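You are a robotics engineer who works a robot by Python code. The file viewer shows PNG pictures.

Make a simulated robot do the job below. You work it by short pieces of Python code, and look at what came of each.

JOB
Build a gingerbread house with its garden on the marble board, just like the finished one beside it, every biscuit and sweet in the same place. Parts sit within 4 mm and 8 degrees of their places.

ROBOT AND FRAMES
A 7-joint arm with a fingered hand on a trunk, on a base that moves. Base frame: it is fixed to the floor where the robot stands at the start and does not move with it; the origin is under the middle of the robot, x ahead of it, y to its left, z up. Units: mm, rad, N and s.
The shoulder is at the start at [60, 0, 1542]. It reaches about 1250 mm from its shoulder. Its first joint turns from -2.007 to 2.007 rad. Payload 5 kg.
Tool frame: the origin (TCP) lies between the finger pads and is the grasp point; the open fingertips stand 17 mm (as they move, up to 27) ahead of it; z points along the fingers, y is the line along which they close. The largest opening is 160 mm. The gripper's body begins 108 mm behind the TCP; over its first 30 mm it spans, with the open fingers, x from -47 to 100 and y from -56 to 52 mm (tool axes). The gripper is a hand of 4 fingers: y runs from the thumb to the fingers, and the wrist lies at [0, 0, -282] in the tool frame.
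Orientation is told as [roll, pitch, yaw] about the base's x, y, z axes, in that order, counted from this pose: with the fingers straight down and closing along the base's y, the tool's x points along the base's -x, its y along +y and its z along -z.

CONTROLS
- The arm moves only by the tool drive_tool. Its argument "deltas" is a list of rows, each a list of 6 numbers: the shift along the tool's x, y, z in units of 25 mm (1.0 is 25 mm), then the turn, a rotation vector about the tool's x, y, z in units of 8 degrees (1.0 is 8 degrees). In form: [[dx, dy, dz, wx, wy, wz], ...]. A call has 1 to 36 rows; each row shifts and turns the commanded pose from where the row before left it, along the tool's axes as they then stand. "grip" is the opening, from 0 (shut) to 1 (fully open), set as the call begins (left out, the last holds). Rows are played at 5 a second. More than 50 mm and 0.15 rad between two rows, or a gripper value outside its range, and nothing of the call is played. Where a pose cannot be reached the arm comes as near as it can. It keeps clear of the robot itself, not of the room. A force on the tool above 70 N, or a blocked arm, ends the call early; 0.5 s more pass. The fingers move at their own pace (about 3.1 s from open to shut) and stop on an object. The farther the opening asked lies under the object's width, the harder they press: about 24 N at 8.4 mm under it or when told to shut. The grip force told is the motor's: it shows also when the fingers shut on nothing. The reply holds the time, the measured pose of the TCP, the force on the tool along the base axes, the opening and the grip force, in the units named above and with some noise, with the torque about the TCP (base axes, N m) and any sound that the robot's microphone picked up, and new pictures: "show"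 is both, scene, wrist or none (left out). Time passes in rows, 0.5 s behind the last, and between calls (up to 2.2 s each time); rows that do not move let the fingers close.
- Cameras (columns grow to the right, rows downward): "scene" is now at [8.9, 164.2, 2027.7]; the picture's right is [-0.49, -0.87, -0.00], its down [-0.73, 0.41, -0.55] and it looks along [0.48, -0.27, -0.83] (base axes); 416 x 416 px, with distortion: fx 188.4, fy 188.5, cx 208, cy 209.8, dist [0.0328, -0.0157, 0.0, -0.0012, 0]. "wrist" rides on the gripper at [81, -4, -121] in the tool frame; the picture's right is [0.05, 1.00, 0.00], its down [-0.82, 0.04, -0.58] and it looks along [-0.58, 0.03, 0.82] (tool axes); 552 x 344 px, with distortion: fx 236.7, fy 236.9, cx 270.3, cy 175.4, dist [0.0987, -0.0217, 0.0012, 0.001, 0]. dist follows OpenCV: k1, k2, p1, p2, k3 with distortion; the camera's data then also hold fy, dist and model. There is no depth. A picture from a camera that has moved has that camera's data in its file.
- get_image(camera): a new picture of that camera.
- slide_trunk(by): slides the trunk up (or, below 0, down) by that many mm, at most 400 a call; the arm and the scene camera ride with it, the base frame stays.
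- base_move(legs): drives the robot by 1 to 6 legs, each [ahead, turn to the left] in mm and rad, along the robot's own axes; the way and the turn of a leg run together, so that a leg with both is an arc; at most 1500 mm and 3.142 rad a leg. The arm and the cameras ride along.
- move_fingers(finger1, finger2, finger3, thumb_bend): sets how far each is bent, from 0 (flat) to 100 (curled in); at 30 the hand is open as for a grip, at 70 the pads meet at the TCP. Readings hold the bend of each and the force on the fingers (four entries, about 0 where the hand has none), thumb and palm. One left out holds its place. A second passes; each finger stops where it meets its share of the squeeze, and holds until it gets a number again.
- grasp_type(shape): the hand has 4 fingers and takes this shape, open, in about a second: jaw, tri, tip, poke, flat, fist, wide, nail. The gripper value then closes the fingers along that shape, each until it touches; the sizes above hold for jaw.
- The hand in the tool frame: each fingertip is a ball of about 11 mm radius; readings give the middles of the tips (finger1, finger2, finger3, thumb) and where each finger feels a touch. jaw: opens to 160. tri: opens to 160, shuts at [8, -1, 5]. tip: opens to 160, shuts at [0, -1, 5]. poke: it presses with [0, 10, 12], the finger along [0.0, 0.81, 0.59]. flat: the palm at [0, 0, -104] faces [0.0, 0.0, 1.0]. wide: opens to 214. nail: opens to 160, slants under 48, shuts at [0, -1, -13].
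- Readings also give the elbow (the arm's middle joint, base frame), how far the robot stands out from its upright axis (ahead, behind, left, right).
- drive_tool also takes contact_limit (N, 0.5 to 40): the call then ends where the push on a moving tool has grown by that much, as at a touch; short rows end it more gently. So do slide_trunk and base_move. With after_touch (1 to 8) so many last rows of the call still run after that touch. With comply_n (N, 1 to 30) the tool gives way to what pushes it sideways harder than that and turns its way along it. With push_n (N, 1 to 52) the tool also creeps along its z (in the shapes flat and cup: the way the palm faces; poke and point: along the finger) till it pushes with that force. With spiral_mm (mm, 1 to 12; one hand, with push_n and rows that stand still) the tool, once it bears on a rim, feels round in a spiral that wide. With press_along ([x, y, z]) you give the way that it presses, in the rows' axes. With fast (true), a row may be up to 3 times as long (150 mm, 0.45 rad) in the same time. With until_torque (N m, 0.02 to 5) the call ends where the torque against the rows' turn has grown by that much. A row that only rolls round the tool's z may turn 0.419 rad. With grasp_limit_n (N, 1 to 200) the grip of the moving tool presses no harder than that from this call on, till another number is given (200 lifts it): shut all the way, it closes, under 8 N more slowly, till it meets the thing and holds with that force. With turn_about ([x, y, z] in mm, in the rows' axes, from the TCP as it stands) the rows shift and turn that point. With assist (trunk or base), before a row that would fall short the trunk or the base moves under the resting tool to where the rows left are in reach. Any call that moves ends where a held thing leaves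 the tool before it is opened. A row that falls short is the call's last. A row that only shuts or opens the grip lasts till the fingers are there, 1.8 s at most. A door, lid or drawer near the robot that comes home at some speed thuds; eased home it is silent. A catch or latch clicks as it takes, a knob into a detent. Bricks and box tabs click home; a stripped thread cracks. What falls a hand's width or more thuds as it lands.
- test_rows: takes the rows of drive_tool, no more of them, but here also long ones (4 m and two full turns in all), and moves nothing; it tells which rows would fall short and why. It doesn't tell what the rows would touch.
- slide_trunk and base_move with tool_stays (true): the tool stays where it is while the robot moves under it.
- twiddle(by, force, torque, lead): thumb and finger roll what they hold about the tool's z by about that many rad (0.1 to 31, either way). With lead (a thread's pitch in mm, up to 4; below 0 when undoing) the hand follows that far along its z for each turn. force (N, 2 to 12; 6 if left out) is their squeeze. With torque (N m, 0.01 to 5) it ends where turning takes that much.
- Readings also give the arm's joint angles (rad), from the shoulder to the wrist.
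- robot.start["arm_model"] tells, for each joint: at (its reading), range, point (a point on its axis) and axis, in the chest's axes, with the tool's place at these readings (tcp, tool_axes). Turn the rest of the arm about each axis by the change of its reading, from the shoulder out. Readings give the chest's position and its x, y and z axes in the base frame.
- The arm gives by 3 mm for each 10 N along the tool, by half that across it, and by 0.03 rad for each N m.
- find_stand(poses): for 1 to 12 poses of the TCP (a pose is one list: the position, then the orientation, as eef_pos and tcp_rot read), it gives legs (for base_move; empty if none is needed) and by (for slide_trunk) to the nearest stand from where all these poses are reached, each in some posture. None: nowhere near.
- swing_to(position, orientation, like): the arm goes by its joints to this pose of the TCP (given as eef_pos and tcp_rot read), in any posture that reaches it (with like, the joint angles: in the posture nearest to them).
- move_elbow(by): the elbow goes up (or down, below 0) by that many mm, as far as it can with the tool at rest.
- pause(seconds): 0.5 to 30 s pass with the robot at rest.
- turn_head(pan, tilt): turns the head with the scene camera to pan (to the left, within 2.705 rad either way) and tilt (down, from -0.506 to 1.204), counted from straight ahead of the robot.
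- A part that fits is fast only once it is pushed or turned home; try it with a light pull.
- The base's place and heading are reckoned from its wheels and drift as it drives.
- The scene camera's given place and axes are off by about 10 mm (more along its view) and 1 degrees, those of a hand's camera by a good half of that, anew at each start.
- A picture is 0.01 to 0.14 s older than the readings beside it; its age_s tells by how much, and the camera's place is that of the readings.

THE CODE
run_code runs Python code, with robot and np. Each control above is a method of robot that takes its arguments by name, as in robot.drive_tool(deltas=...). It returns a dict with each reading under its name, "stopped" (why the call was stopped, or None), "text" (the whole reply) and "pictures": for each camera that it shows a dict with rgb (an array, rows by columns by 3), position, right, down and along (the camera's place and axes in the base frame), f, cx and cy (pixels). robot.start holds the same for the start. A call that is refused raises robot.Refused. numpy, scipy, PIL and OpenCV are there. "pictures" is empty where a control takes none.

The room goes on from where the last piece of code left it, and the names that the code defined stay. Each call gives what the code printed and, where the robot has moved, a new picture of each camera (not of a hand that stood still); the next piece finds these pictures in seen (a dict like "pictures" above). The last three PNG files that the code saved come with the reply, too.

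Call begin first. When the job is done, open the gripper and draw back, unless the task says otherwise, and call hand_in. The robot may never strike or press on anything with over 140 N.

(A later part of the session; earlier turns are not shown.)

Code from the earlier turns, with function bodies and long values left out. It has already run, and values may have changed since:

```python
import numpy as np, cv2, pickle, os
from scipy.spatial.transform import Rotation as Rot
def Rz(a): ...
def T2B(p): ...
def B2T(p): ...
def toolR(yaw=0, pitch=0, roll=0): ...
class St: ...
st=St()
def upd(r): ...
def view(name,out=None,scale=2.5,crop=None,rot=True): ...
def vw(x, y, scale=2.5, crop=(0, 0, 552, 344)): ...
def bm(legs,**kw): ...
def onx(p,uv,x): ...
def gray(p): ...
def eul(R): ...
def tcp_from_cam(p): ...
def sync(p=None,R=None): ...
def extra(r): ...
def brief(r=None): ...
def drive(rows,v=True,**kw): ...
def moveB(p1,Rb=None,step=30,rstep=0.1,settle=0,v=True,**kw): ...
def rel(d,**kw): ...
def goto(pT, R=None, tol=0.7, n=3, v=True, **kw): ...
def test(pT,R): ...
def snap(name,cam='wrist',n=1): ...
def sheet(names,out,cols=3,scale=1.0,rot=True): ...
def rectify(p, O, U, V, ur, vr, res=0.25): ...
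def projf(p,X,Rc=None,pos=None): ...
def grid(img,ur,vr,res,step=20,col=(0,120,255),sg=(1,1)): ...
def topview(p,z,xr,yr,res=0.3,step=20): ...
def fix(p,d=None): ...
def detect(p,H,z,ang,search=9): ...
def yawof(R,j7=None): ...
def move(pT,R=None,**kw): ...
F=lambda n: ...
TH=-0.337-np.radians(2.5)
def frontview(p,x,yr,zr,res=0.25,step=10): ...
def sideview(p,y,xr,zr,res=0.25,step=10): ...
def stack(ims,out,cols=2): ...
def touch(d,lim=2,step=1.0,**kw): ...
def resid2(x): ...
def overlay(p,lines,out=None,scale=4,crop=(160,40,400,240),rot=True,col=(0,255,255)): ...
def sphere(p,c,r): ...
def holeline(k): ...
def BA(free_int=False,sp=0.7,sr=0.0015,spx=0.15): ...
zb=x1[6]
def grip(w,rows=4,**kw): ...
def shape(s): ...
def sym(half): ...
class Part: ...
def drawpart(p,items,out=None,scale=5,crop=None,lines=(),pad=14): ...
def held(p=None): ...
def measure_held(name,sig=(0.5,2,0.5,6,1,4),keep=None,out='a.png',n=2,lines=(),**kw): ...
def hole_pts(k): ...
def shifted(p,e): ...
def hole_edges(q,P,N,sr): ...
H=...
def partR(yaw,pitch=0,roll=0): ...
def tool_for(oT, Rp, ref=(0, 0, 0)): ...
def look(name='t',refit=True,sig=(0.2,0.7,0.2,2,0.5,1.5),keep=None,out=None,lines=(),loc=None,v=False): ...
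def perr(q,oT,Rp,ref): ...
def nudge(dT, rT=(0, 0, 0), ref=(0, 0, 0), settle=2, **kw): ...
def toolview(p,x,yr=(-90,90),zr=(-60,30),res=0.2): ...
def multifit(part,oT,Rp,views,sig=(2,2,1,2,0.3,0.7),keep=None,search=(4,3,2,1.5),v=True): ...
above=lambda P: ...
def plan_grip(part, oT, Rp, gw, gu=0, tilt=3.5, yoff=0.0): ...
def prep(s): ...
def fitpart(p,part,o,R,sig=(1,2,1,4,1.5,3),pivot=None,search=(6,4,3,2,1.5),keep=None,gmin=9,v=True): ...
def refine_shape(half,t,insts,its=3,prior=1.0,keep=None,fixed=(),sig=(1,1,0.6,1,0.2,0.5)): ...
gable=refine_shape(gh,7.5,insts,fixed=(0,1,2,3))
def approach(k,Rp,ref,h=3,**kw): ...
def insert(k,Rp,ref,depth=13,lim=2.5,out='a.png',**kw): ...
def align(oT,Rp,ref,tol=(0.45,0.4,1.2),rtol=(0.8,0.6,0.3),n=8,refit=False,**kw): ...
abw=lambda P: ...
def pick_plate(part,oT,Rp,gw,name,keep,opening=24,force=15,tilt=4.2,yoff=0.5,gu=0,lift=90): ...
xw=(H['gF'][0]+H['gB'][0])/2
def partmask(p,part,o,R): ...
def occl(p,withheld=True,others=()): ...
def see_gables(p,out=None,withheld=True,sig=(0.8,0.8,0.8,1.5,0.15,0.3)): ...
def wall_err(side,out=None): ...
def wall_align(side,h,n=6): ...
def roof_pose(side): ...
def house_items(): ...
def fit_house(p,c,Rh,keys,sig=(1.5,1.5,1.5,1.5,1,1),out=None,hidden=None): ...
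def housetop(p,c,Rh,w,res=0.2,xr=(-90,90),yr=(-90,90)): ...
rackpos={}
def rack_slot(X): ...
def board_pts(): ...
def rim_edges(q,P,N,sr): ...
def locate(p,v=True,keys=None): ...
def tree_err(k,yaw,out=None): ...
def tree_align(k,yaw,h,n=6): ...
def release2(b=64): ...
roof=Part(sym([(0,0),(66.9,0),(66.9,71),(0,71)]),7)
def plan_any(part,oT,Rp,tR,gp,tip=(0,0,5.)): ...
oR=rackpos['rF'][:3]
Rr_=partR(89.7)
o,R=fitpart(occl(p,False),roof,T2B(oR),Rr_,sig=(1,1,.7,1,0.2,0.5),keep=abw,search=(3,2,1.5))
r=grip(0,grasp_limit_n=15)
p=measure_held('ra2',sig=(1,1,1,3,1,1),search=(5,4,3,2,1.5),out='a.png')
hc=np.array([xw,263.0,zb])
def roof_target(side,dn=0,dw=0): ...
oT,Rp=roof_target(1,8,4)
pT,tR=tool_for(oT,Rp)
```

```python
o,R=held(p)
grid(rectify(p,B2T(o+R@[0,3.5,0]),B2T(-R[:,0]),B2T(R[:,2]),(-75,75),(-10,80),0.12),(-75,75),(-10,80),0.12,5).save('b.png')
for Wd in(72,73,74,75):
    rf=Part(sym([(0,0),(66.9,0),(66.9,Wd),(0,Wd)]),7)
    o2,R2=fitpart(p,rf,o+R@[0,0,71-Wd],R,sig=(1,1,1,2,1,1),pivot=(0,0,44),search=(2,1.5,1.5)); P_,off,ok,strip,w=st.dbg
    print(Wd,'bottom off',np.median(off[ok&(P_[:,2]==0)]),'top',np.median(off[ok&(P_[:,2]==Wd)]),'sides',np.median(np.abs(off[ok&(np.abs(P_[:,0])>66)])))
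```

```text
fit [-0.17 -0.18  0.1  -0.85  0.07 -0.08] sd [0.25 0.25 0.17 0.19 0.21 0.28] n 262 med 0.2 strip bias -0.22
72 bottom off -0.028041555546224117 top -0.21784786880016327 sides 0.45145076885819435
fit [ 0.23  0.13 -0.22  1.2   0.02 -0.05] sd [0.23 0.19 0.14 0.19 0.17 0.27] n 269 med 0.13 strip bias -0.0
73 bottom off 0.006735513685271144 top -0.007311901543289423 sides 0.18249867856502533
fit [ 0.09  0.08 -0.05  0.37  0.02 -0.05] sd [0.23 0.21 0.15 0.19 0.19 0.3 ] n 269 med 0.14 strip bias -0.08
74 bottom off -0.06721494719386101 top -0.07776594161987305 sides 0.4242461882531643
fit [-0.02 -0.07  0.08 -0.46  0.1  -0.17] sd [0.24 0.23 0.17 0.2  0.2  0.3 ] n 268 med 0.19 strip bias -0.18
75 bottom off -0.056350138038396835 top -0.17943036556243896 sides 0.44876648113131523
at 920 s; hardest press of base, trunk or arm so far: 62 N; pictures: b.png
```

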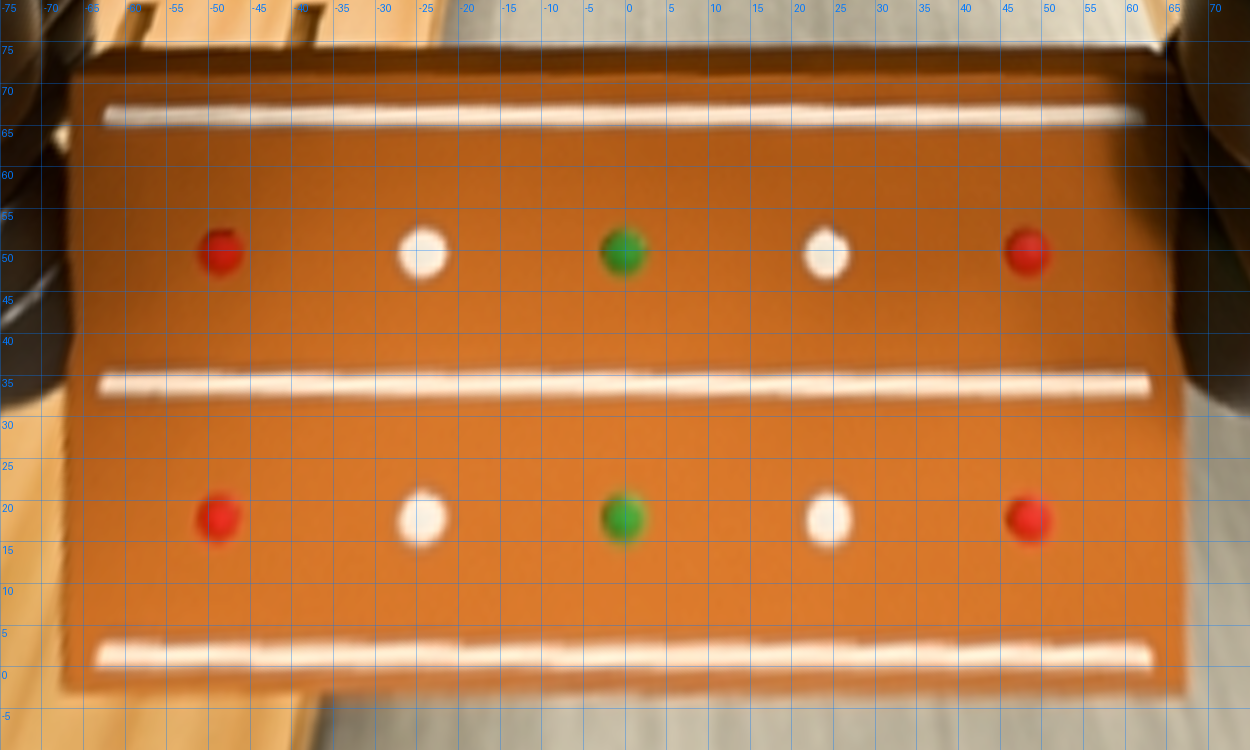

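```python
roof=Part(sym([(0,0),(66.9,0),(66.9,73),(0,73)]),7); st.part=roof; st.ho=st.ho+st.hR@[0,0,-2]
p=measure_held('ra2',sig=(1,1,1,3,1,1),search=(2,1.5,1.5),out=None)
oT,Rp=roof_target(1,25,4); pT,tR=tool_for(oT,Rp)
move((pT[0],pT[1],1030),tR,v=False); goto(pT+[0,0,25],tR,v=False); r=touch((0,0,-25),lim=3,step=4); assert not r['stopped']
def roof_err(side,dn,dw,out=None):
    oT,Rp=roof_target(side,dn,dw); q=look(refit=False); e,er=perr(q,oT+B2T(Rp@[0,0,36]),Rp,(0,0,36))
    Rt=Rz(-TH)@Rp; print('  err',e,'(u,n,w)',e@Rt,er)
    if out: drawpart(q,[(roof,)+held(q)]+[(gable,T2B(H[k][:2]+(zb,)),partR(90)) for k in('gF','gB')],out,scale=4)
    return e,er
e,er=roof_err(1,25,4); nudge(e*.8,er*.8,(0,0,36))
n_=B2T(Rp[:,1]); w_=B2T(Rp[:,2])
r=touch(-17*n_,lim=2.5,step=3); e,er=roof_err(1,8,4,'a.png'); print(st.r['joint angles'],st.r['elbow'])
```

```text
fit [ 0.23  0.15 -0.25  1.22  0.02 -0.06] sd [0.23 0.19 0.14 0.19 0.17 0.27] n 268 med 0.13 strip bias 0.0
in hand: origin [16.89 -0.64 44.92] rot [-16.66  17.37 -88.65]
T [693.9 314.1 949.8] rpy [  0.1  23.5 -90.6] F [-0.6 -0.7  0. ] Tq [-0.01 -0.    0.  ] w 134.3 gf 15.1 ff [0.0, 12.7, 0.2, 0.0, 12.8, 0.0] ['touch: [-, [0.0, 66.2, 6.9], -, [-0.2, -68.1, 4.2]]']
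  err [ 0.99 -1.43 -0.24] (u,n,w) [ 0.99 -1.18  0.84] [-0.2  -0.34  0.42]
T [693.9 301.9 935.9] rpy [  0.7  23.3 -89.7] F [ 0.   0.4 -0.7] Tq [0.03 0.   0.  ] w 134.3 gf 14.9 ff [0.0, 12.7, 0.0, 0.0, 12.8, 0.1] ['touch: [-, [-0.3, 66.5, 7.7], -, [0.2, -68.6, 4.9]]']
  err [ 0.63 -1.31  0.82] (u,n,w) [ 0.63 -0.35  1.51] [-0.03  0.21 -0.15]
[0.485, 1.302, 1.075, 2.21, 1.415, -0.614, -1.417] [565.2, -443.0, 1440.2]
at 931 s; hardest press of base, trunk or arm so far: 62 N; pictures: scene, wrist, a.png
```

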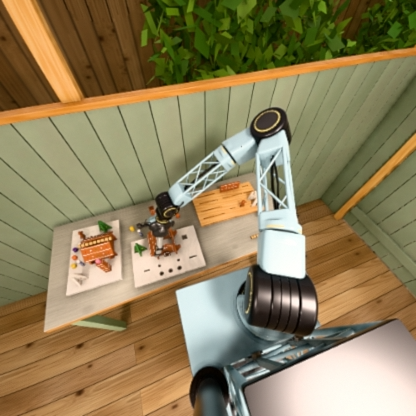

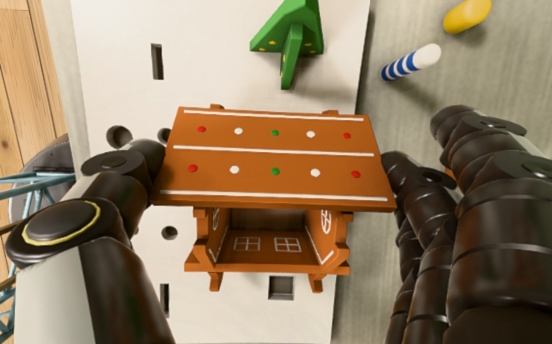

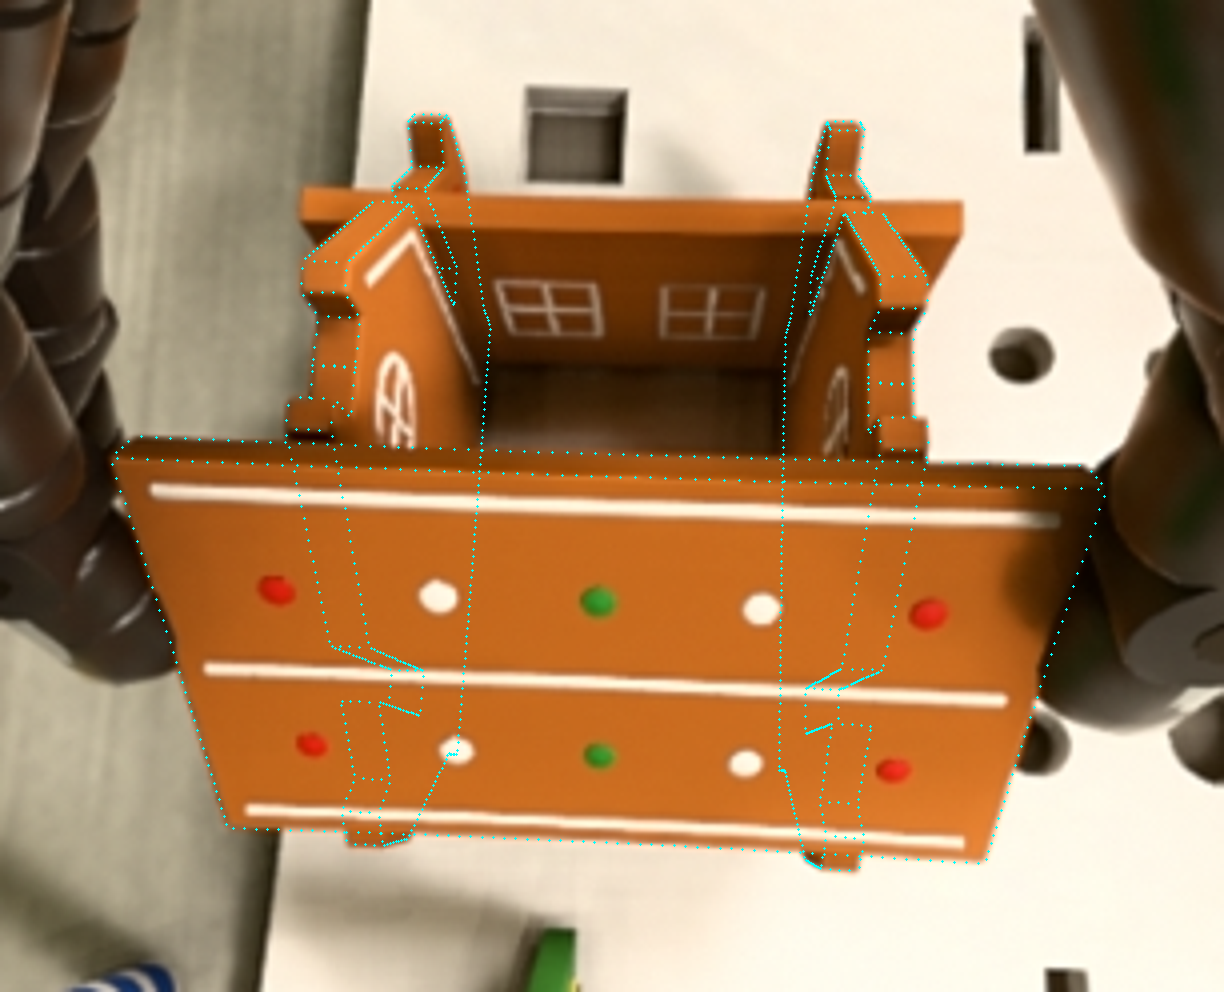

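```python
def lay_roof(side):
    oT,Rp=roof_target(side); n_=B2T(Rp[:,1]); w_=B2T(Rp[:,2])
    e,er=roof_err(side,8,3); nudge(e*.8,er*.5,(0,0,36))
    r=touch(-11*n_,lim=2,step=0.8); e,er=roof_err(side,0,0)
    if abs(e@n_)>2.5 or not r['stopped']: return False
    rel(0.5*n_,v=False)
    r=touch(-6*w_,lim=2.5,step=0.6); e,er=roof_err(side,0,0,'a.png')
    return np.abs(e).max()<2
if lay_roof(1):
    grip(156); z_=B2T(st.cR[:,2]); rel(-z_*25,step=5); rel((0,0,50),step=10,settle=2)
    q=locate(fix(snap('ra_done',n=2)))
    res=fit_house(q,T2B(hc),Rz(TH),['roofL','wallR','wallL'],out='b.png',hidden=('gF','gB','wallL','wallR','roofL'))
    for k,v in res.items(): print(k,v[0],v[1])
```

```text
err [ 0.62 -0.6   0.12] (u,n,w) [ 0.62 -0.34  0.51] [-0.03  0.2  -0.15]
T [694.9 296.2 929.8] rpy [  0.6  23.2 -89.8] F [0.4 0.4 0.7] Tq [0.03 0.04 0.  ] w 134.3 gf 14.6 ff [0.0, 12.9, 0.0, 0.1, 12.8, 0.1] ['touch: [-, [0.1, 66.1, 7.5], -, [0.3, -68.3, 4.1]]', "stopped in row 14: the force on the tool changed by as much as was asked; the commanded pose now lies on the row's line, as far along as the tool got"]
  err [-0.47  2.13 -1.44] (u,n,w) [-0.47  0.49 -2.53] [ 0.03  0.11 -0.1 ]
T [695.4 298.7 927.1] rpy [  0.6  23.3 -89.8] F [ 0.3 -0.8  1.2] Tq [-0.01 -0.   -0.06] w 134.3 gf 14.9 ff [0.1, 13.0, 0.0, 0.0, 12.8, 0.1] ['touch: [-, [-0.4, 66.3, 6.9], -, [-0.8, -67.5, 4.5]]', "stopped in row 11: the force on the tool changed by as much as was asked; the commanded pose now lies on the row's line, as far along as the tool got"]
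  err [-0.59 -0.42  1.16] (u,n,w) [-0.59  0.53  1.12] [ 0.04  0.1  -0.09]
T [695.4 298.7 926.9] rpy [  0.7  23.3 -89.8] F [-0.1  0.5  0.5] Tq [ 0.01  0.03 -0.05] w 156.4 gf 0.1 ff [0.0, 0.0, 0.0, 0.1, 0.0, 0.1] 
T [695.2 289.3 949.3] rpy [  0.6  23.3 -89.7] F [ 0.6 -0.6  0.1] Tq [-0.01 -0.01  0.01] w 156.4 gf 0.0 ff [0.0, 0.0, 0.0, 0.0, 0.0, 0.0] 
T [ 696.6  287.6 1000. ] rpy [  0.8  23.2 -89.7] F [-0.4 -0.2  0.4] Tq [ 0.01 -0.04  0.02] w 156.4 gf 0.2 ff [0.1, 0.0, 0.0, 0.1, 0.0, 0.0] 
locate [-0.73  0.26 -0.17] n 139 76 med 0.13
roofL [ 0.66 -0.73 -1.31 -2.12  0.49  0.13] 267
wallR [ 0.26 -0.72  0.27 -0.07  0.05  0.  ] 178
at 943 s; hardest press of base, trunk or arm so far: 62 N; pictures: scene, wrist, a.png, b.png
```

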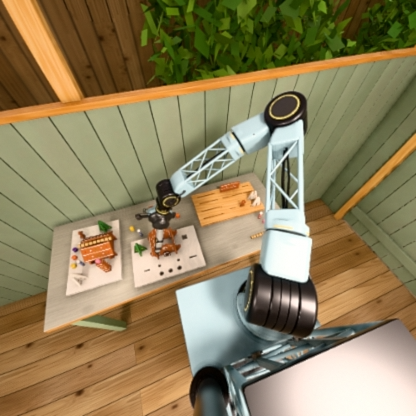

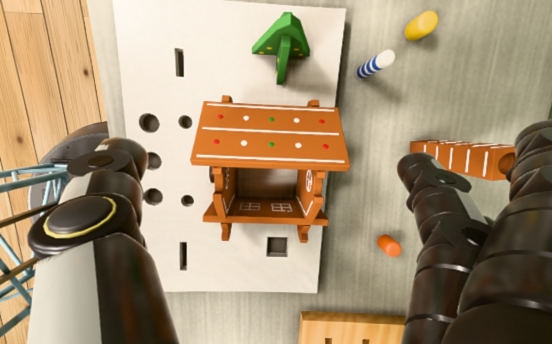

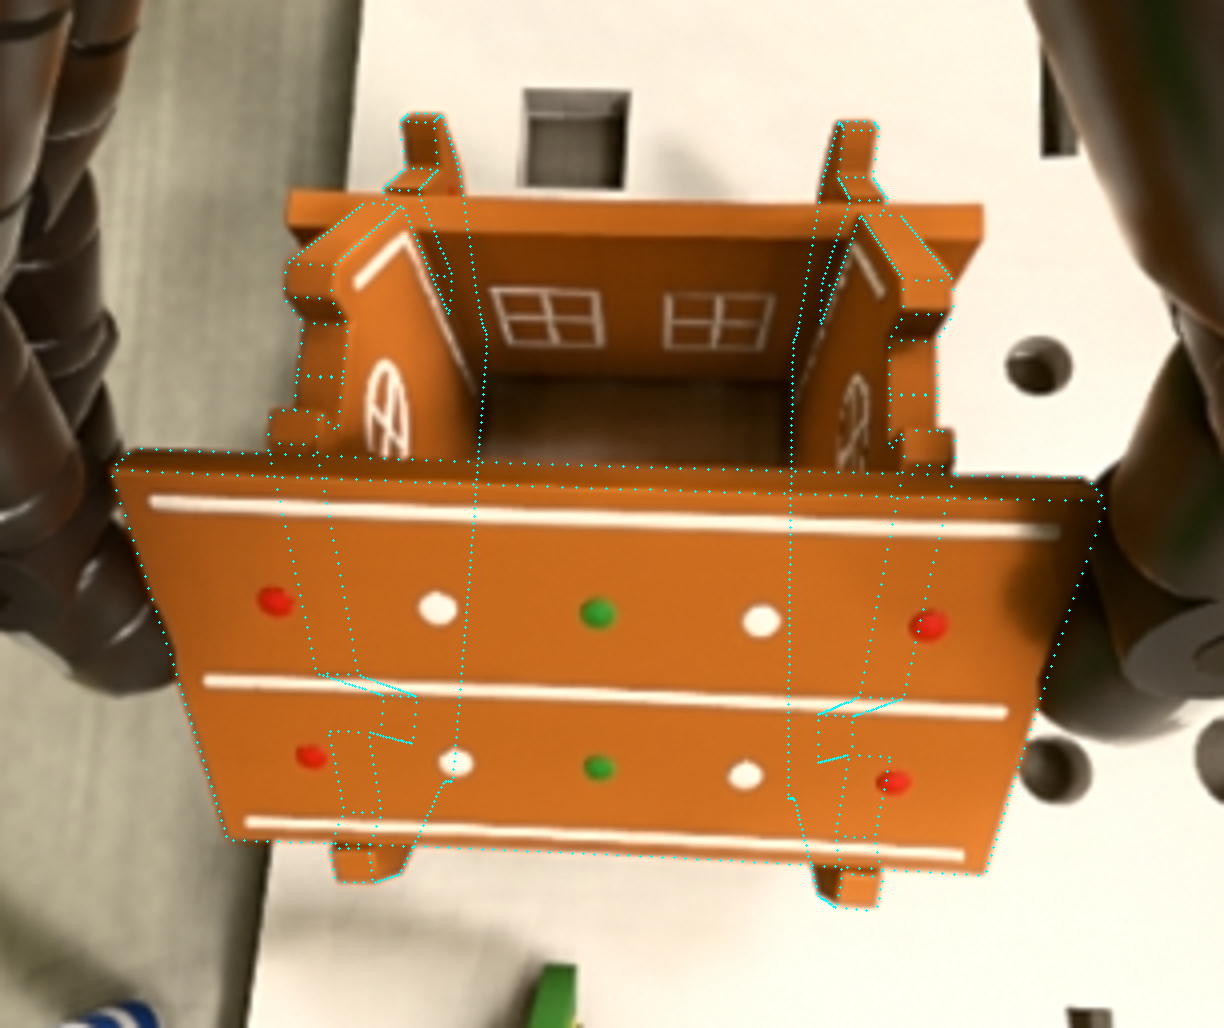

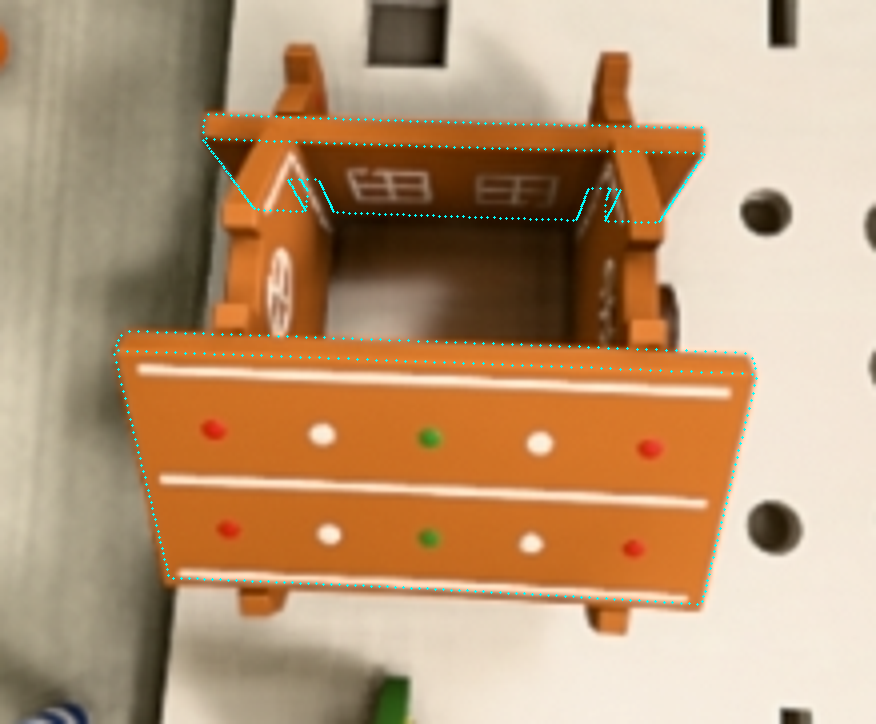

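```python
move((680,100,1040),toolR(270,0),v=False); move((700,-60,1040),toolR(135,0),v=False); move((880,-200,1020),toolR(0,0),v=False); grip(152)
oR=rackpos['rB'][:3]; Rr_=partR(89.7)
pT,tR=plan_any(roof,oR,Rr_,toolR(-0.3,-20),(0,0,43)); print(pT,eul(tR))
goto(pT+[0,0,70],tR,v=False); r=touch((0,0,-68),lim=3,step=4)
assert not r['stopped']; goto(pT,tR)
p=fix(snap('rb0',n=2)); o,R=fitpart(occl(p,False),roof,T2B(oR),Rr_,sig=(1,1,.7,1,0.2,0.5),keep=abw,search=(3,2,1.5)); drawpart(p,[(roof,o,R)],'a.png',scale=4)
pp=(o+R@[0,0,43]-p['tcp'])@p['tR']; print('pinch point in tool',pp)
st.ho=(o-p['tcp'])@p['tR']; st.hR=p['tR'].T@R
if abs(pp[0])<1.2:
    r=grip(0,grasp_limit_n=15)
    p=measure_held('rb1',sig=(2,1,1,2,1,1),keep=abw,search=(4,3,2,1.5),out='a.png')
```

```text
T [ 881.3 -200.3 1021.1] rpy [0.1 0.  0.2] F [0.3 0.  0. ] Tq [ 0.    0.   -0.02] w 150.4 gf 0.1 ff [0.0, 0.1, 0.0, 0.0, 0.1, 0.0] 
[ 963.9  -223.52  878.21] [ -0.  -20.   -0.3]
T [ 961.1 -222.   880.7] rpy [ -0.1 -19.9  -0.4] F [ 0.2  0.6 -0.9] Tq [ 0.   -0.03  0.01] w 150.4 gf 0.0 ff [0.0, 0.1, 0.0, 0.1, 0.1, 0.0] 
T [ 963.5 -224.1  878.2] rpy [ -0.1 -20.   -0.3] F [ 0.1 -0.4 -0.3] Tq [ 0.01 -0.01 -0.04] w 150.4 gf 0.0 ff [0.1, 0.0, 0.0, 0.0, 0.1, 0.1] 
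fit [-0.04  0.59 -1.2  -0.22  0.01  0.02] sd [0.13 0.34 0.13 0.37 0.14 0.28] n 193 med 0.14 strip bias 0.06
pinch point in tool [0.78 0.57 6.01]
T [ 963.6 -223.9  878.3] rpy [ -0.  -20.   -0.4] F [0.4 0.6 0.2] Tq [ 0.06  0.02 -0.01] w 131.9 gf 14.9 ff [0.1, 13.5, 0.0, 0.0, 13.3, 0.0] ['touch: [-, [0.2, 65.0, 7.6], -, [0.0, -68.8, 3.4]]']
fit [-1.87  0.1   0.45  1.13  0.6  -0.16] sd [0.39 0.22 0.19 0.53 0.3  0.56] n 189 med 0.15 strip bias 0.07
in hand: origin [16.06 -1.66 45.73] rot [-16.    16.75 -88.95]
at 970 s; hardest press of base, trunk or arm so far: 62 N; pictures: scene, wrist, a.png
```

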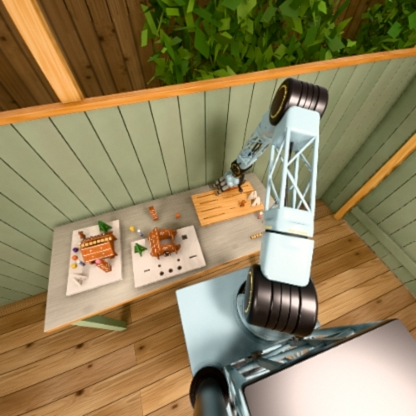

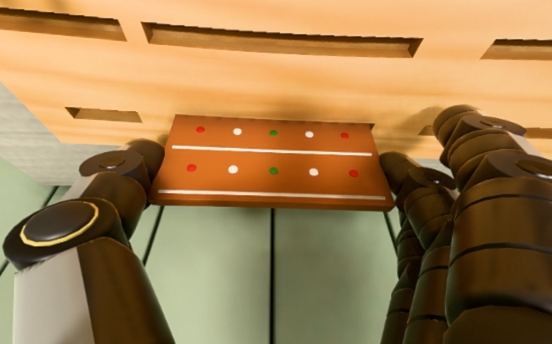

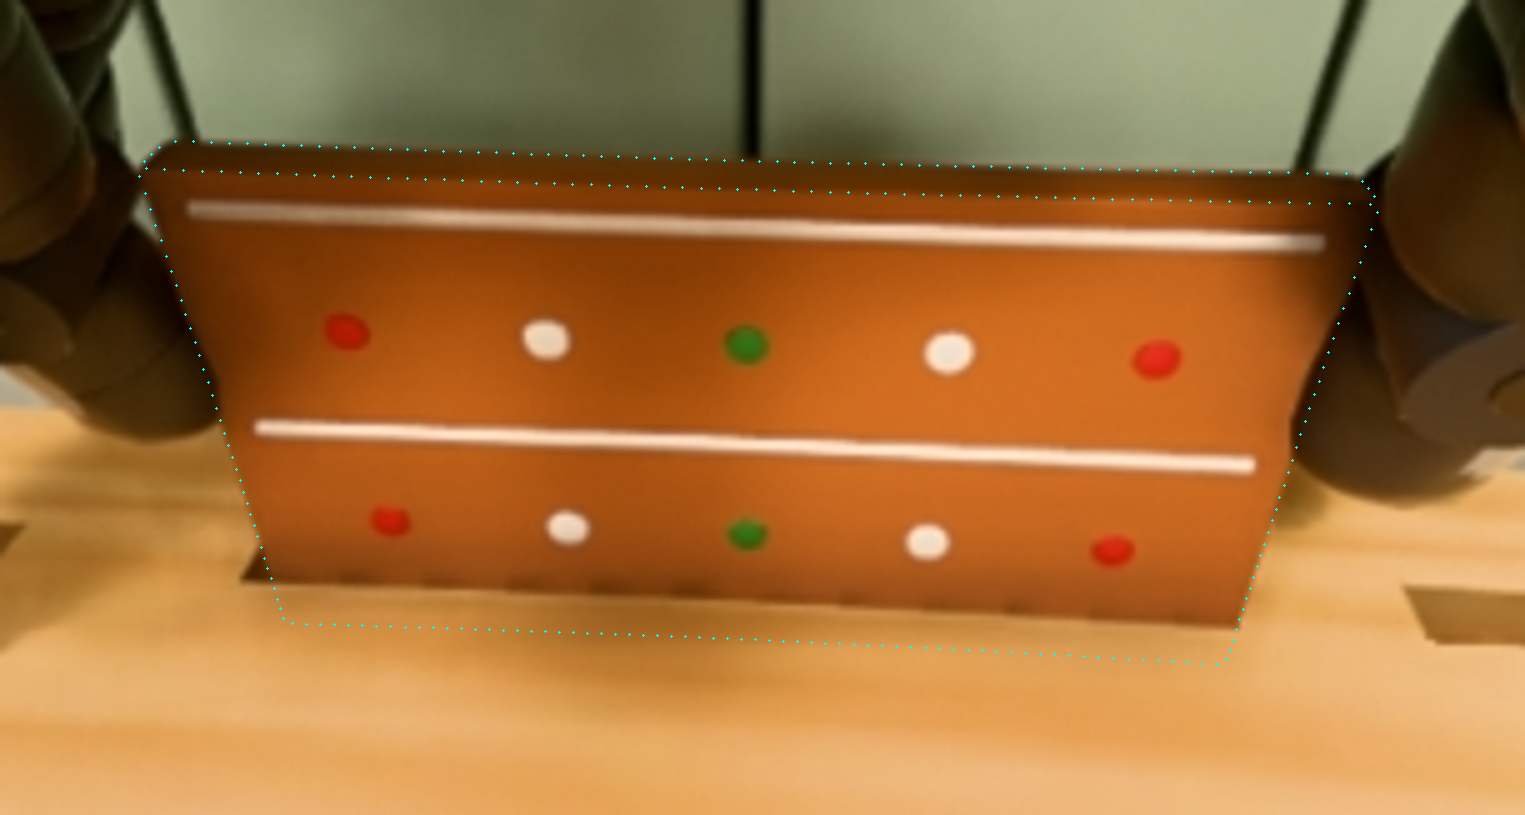

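```python
rel((0,1,5),step=2); rel((0,0,11),step=3,v=False); rel((0,0,130),step=15,v=False)
move((760,-130,1040),toolR(20,0),v=False,step=20,rstep=0.07); move((660,-100,1020),toolR(90,24),settle=2,rstep=0.08)
p=measure_held('rb2',sig=(1,1,1,3,1,1),search=(2,2,1.5),out='b.png')
oT,Rp=roof_target(-1,25,4); pT,tR=tool_for(oT,Rp); print(pT,eul(tR)); print(test((pT[0],pT[1],1030),tR))
move((pT[0],pT[1],1030),tR,v=False); goto(pT+[0,0,25],tR,v=False); r=touch((0,0,-25),lim=3,step=4); assert not r['stopped']
e,er=roof_err(-1,25,4); nudge(e*.8,er*.8,(0,0,36))
n_=B2T(Rp[:,1]); r=touch(-17*n_,lim=2.5,step=3); e,er=roof_err(-1,8,4,'a.png'); print(st.r['joint angles'],st.r['elbow'])
```

```text
T [ 964.1 -223.4  883.1] rpy [ -0.1 -19.9  -0.3] F [ 0.1 -0.3 -0.6] Tq [-0.02  0.01  0.  ] w 132.8 gf 15.5 ff [0.0, 13.6, 0.0, 0.0, 13.6, 0.0] ['touch: [-, [-0.3, 65.0, 6.4], -, [0.0, -69.3, 3.3]]']
T [ 658.6  -98.4 1019.6] rpy [ 0.  23.8 89.9] F [ 0.1 -0.1 -0.2] Tq [ 0.   -0.01 -0.02] w 132.6 gf 15.0 ff [0.0, 14.3, 0.1, 0.1, 14.3, 0.0] ['touch: [-, [0.1, 64.5, 6.0], -, [-0.1, -69.8, 5.8]]']
fit [ 0.29 -0.27 -0.35  0.63  0.07 -0.3 ] sd [0.19 0.2  0.14 0.18 0.16 0.23] n 266 med 0.13 strip bias -0.01
in hand: origin [16.39 -1.43 45.97] rot [-16.38  17.34 -88.61]
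[694.   212.84 949.91] [ 0.69 23.5  90.13]
every row is in reach
fingertips at the last pose, as now bent (base frame): [[625.0, -52.0, 1040.0], [654.0, -35.0, 1025.0], [644.0, 0.0, 1016.0], [794.0, -91.0, 1026.0]]
T [693.9 211.7 950.6] rpy [ 0.6 23.8 90.1] F [-0.3 -0.6 -1.2] Tq [-0.02  0.02  0.  ] w 132.5 gf 15.0 ff [0.0, 14.2, 0.1, 0.1, 14.2, 0.0] ['touch: [-, [-0.3, 65.1, 6.3], -, [-0.2, -69.1, 4.7]]']
  err [ 0.18  2.61 -0.63] (u,n,w) [-0.18 -2.3   1.4 ] [0.41 0.1  0.  ]
T [694.8 224.9 937.7] rpy [ 0.4 23.4 90. ] F [ 0.5  0.2 -0.8] Tq [-0.    0.03 -0.01] w 132.5 gf 15.5 ff [0.0, 14.2, 0.0, 0.1, 14.1, 0.1] ['touch: [-, [-0.3, 65.0, 6.2], -, [-0.1, -69.5, 5.5]]']
  err [-0.11  1.03 -0.36] (u,n,w) [ 0.11 -0.98  0.47] [-0.05  0.26 -0.  ]
[-0.113, 0.988, 0.654, 2.025, 1.991, -0.986, 1.6] [647.0, -184.2, 1573.4]
at 991 s; hardest press of base, trunk or arm so far: 62 N; pictures: scene, wrist, b.png, a.png
```

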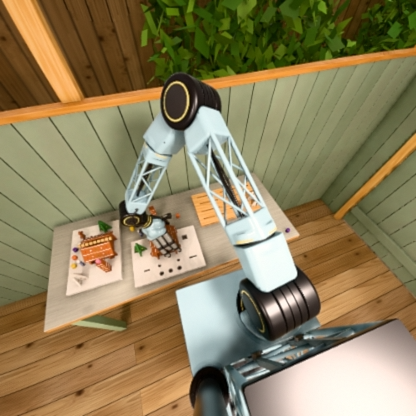

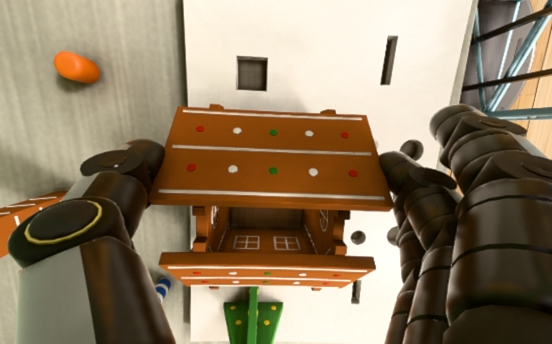

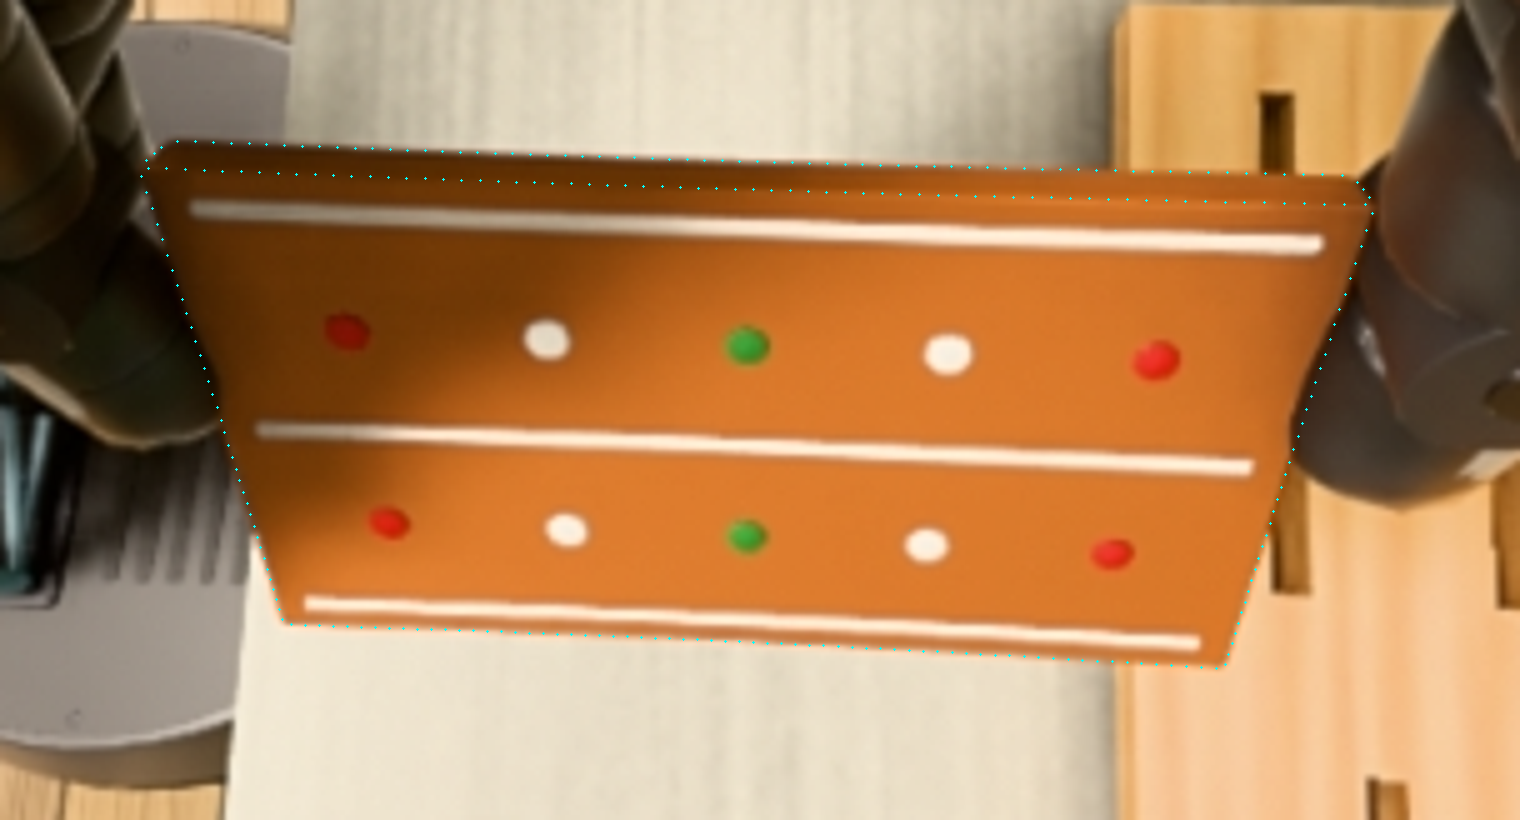

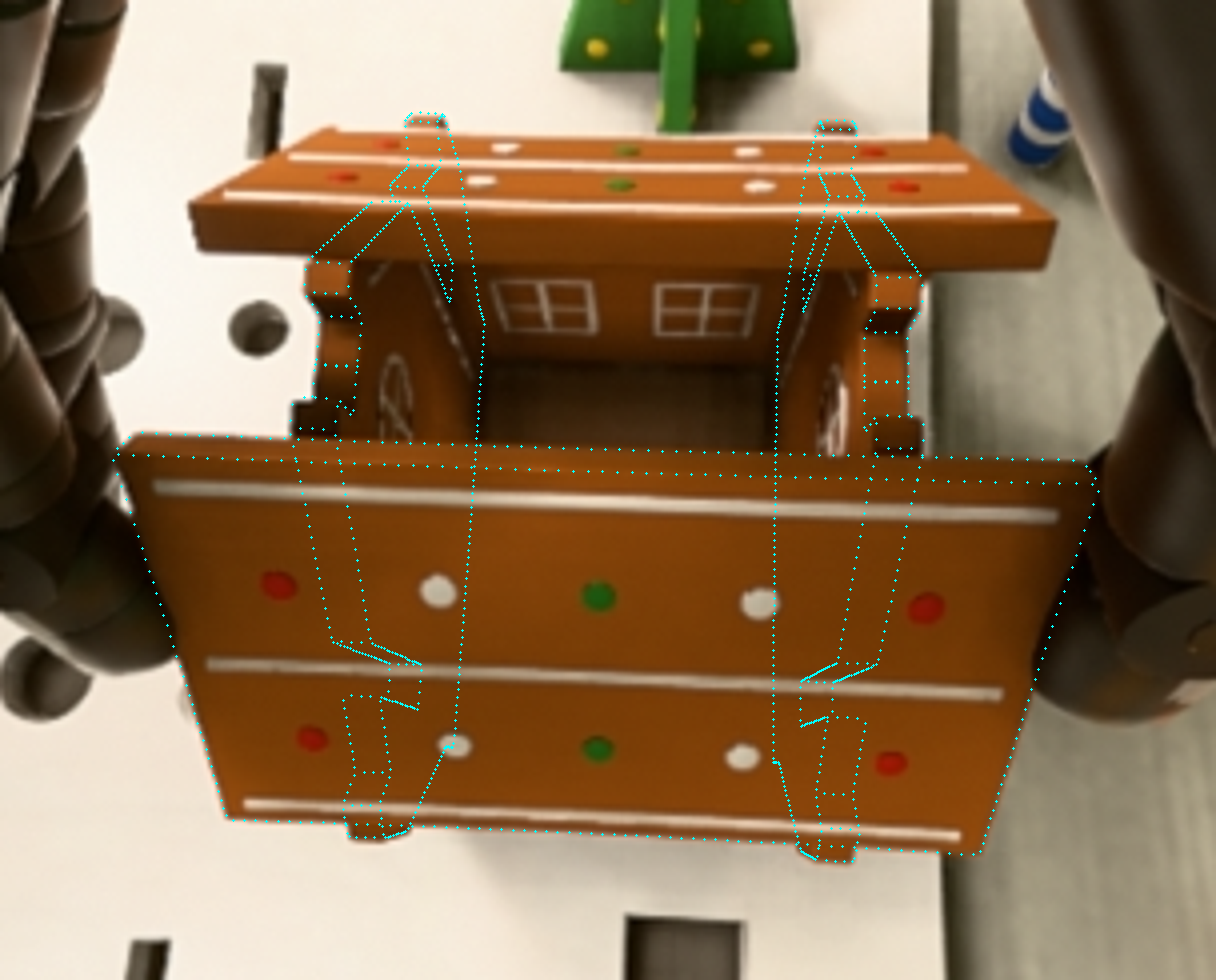

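```python
if lay_roof(-1):
    grip(156); z_=B2T(st.cR[:,2]); rel(-z_*25,step=5); rel((0,0,60),step=10,settle=2)
    q=locate(fix(snap('rb_done',n=2)))
    res=fit_house(q,T2B(hc),Rz(TH),['roofL','roofR'])
    for k,v in res.items(): print(k,v[0],v[1])
    move((660,0,1030),toolR(90),v=False); shape('wide')
    for n,pT,(yw,pt) in [('u0',(650,-330,960),(90,15)),('u1',(640,-420,960),(90,10)),('u2',(630,-330,960),(10,15)),('u3',(590,-400,950),(10,0)),('u4',(680,-350,990),(180,10)),('u5',(640,-300,960),(250,0))]:
        goto(pT,toolR(yw,pt),v=False); snap(n,n=2)
    sheet(['rb_done','u0','u1','u2','u3','u4'],'a.png')
    stack([topview(F(n),824,(520,760),(-470,-200),res=0.4) for n in['u0','u1','u2','u4']],'b.png')
```

```text
err [-0.1   0.33 -1.06] (u,n,w) [ 0.1  -0.98 -0.52] [-0.05  0.26  0.  ]
T [694.  231.9 929.9] rpy [ 0.4 23.4 90.1] F [ 1.2 -1.3  0.6] Tq [ 0.02 -0.05 -0.03] w 132.5 gf 15.2 ff [0.1, 14.3, 0.1, 0.0, 14.4, 0.0] ['touch: [-, [-0.7, 64.8, 6.1], -, [-0.6, -69.8, 4.5]]', "stopped in row 14: the force on the tool changed by as much as was asked; the commanded pose now lies on the row's line, as far along as the tool got"]
  err [ 0.42 -2.61 -1.14] (u,n,w) [-0.42  1.04 -2.66] [-0.08  0.22  0.01]
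T [694.3 228.2 928.2] rpy [ 0.2 23.3 90. ] F [-0.3 -0.6  1.1] Tq [-0.01 -0.06  0.02] w 132.1 gf 15.1 ff [0.1, 14.2, 0.1, 0.1, 14.4, 0.1] ['touch: [-, [0.4, 64.6, 6.2], -, [-0.3, -69.4, 5.0]]', "stopped in row 11: the force on the tool changed by as much as was asked; the commanded pose now lies on the row's line, as far along as the tool got"]
  err [-0.28  0.44  1.3 ] (u,n,w) [0.28 0.61 1.24] [-0.12  0.38 -0.02]
T [694.7 228.1 928.4] rpy [ 0.4 23.3 90. ] F [-0.3 -0.2 -0.7] Tq [-0.01 -0.01  0.02] w 156.6 gf 0.1 ff [0.0, 0.0, 0.0, 0.0, 0.0, 0.1] 
T [693.  236.1 951.2] rpy [ 0.5 23.4 90.1] F [0.4 0.5 0.3] Tq [-0.04  0.01  0.01] w 156.6 gf 0.1 ff [0.0, 0.1, 0.0, 0.0, 0.1, 0.0] 
T [ 696.5  238.7 1011.7] rpy [ 0.4 23.4 90.1] F [0.3 0.  0.5] Tq [ 0.02  0.02 -0.02] w 156.6 gf 0.0 ff [0.0, 0.0, 0.1, 0.0, 0.0, 0.0] 
locate [-1.26 -1.39  0.34] n 138 130 med 0.14
roofL [ 0.77  0.07 -0.64 -1.99  0.34  0.07] 251
roofR [ 0.77 -0.32 -1.15 -0.09 -0.13  0.1 ] 271
at 1037 s; hardest press of base, trunk or arm so far: 62 N; pictures: scene, wrist, a.png, b.png
```

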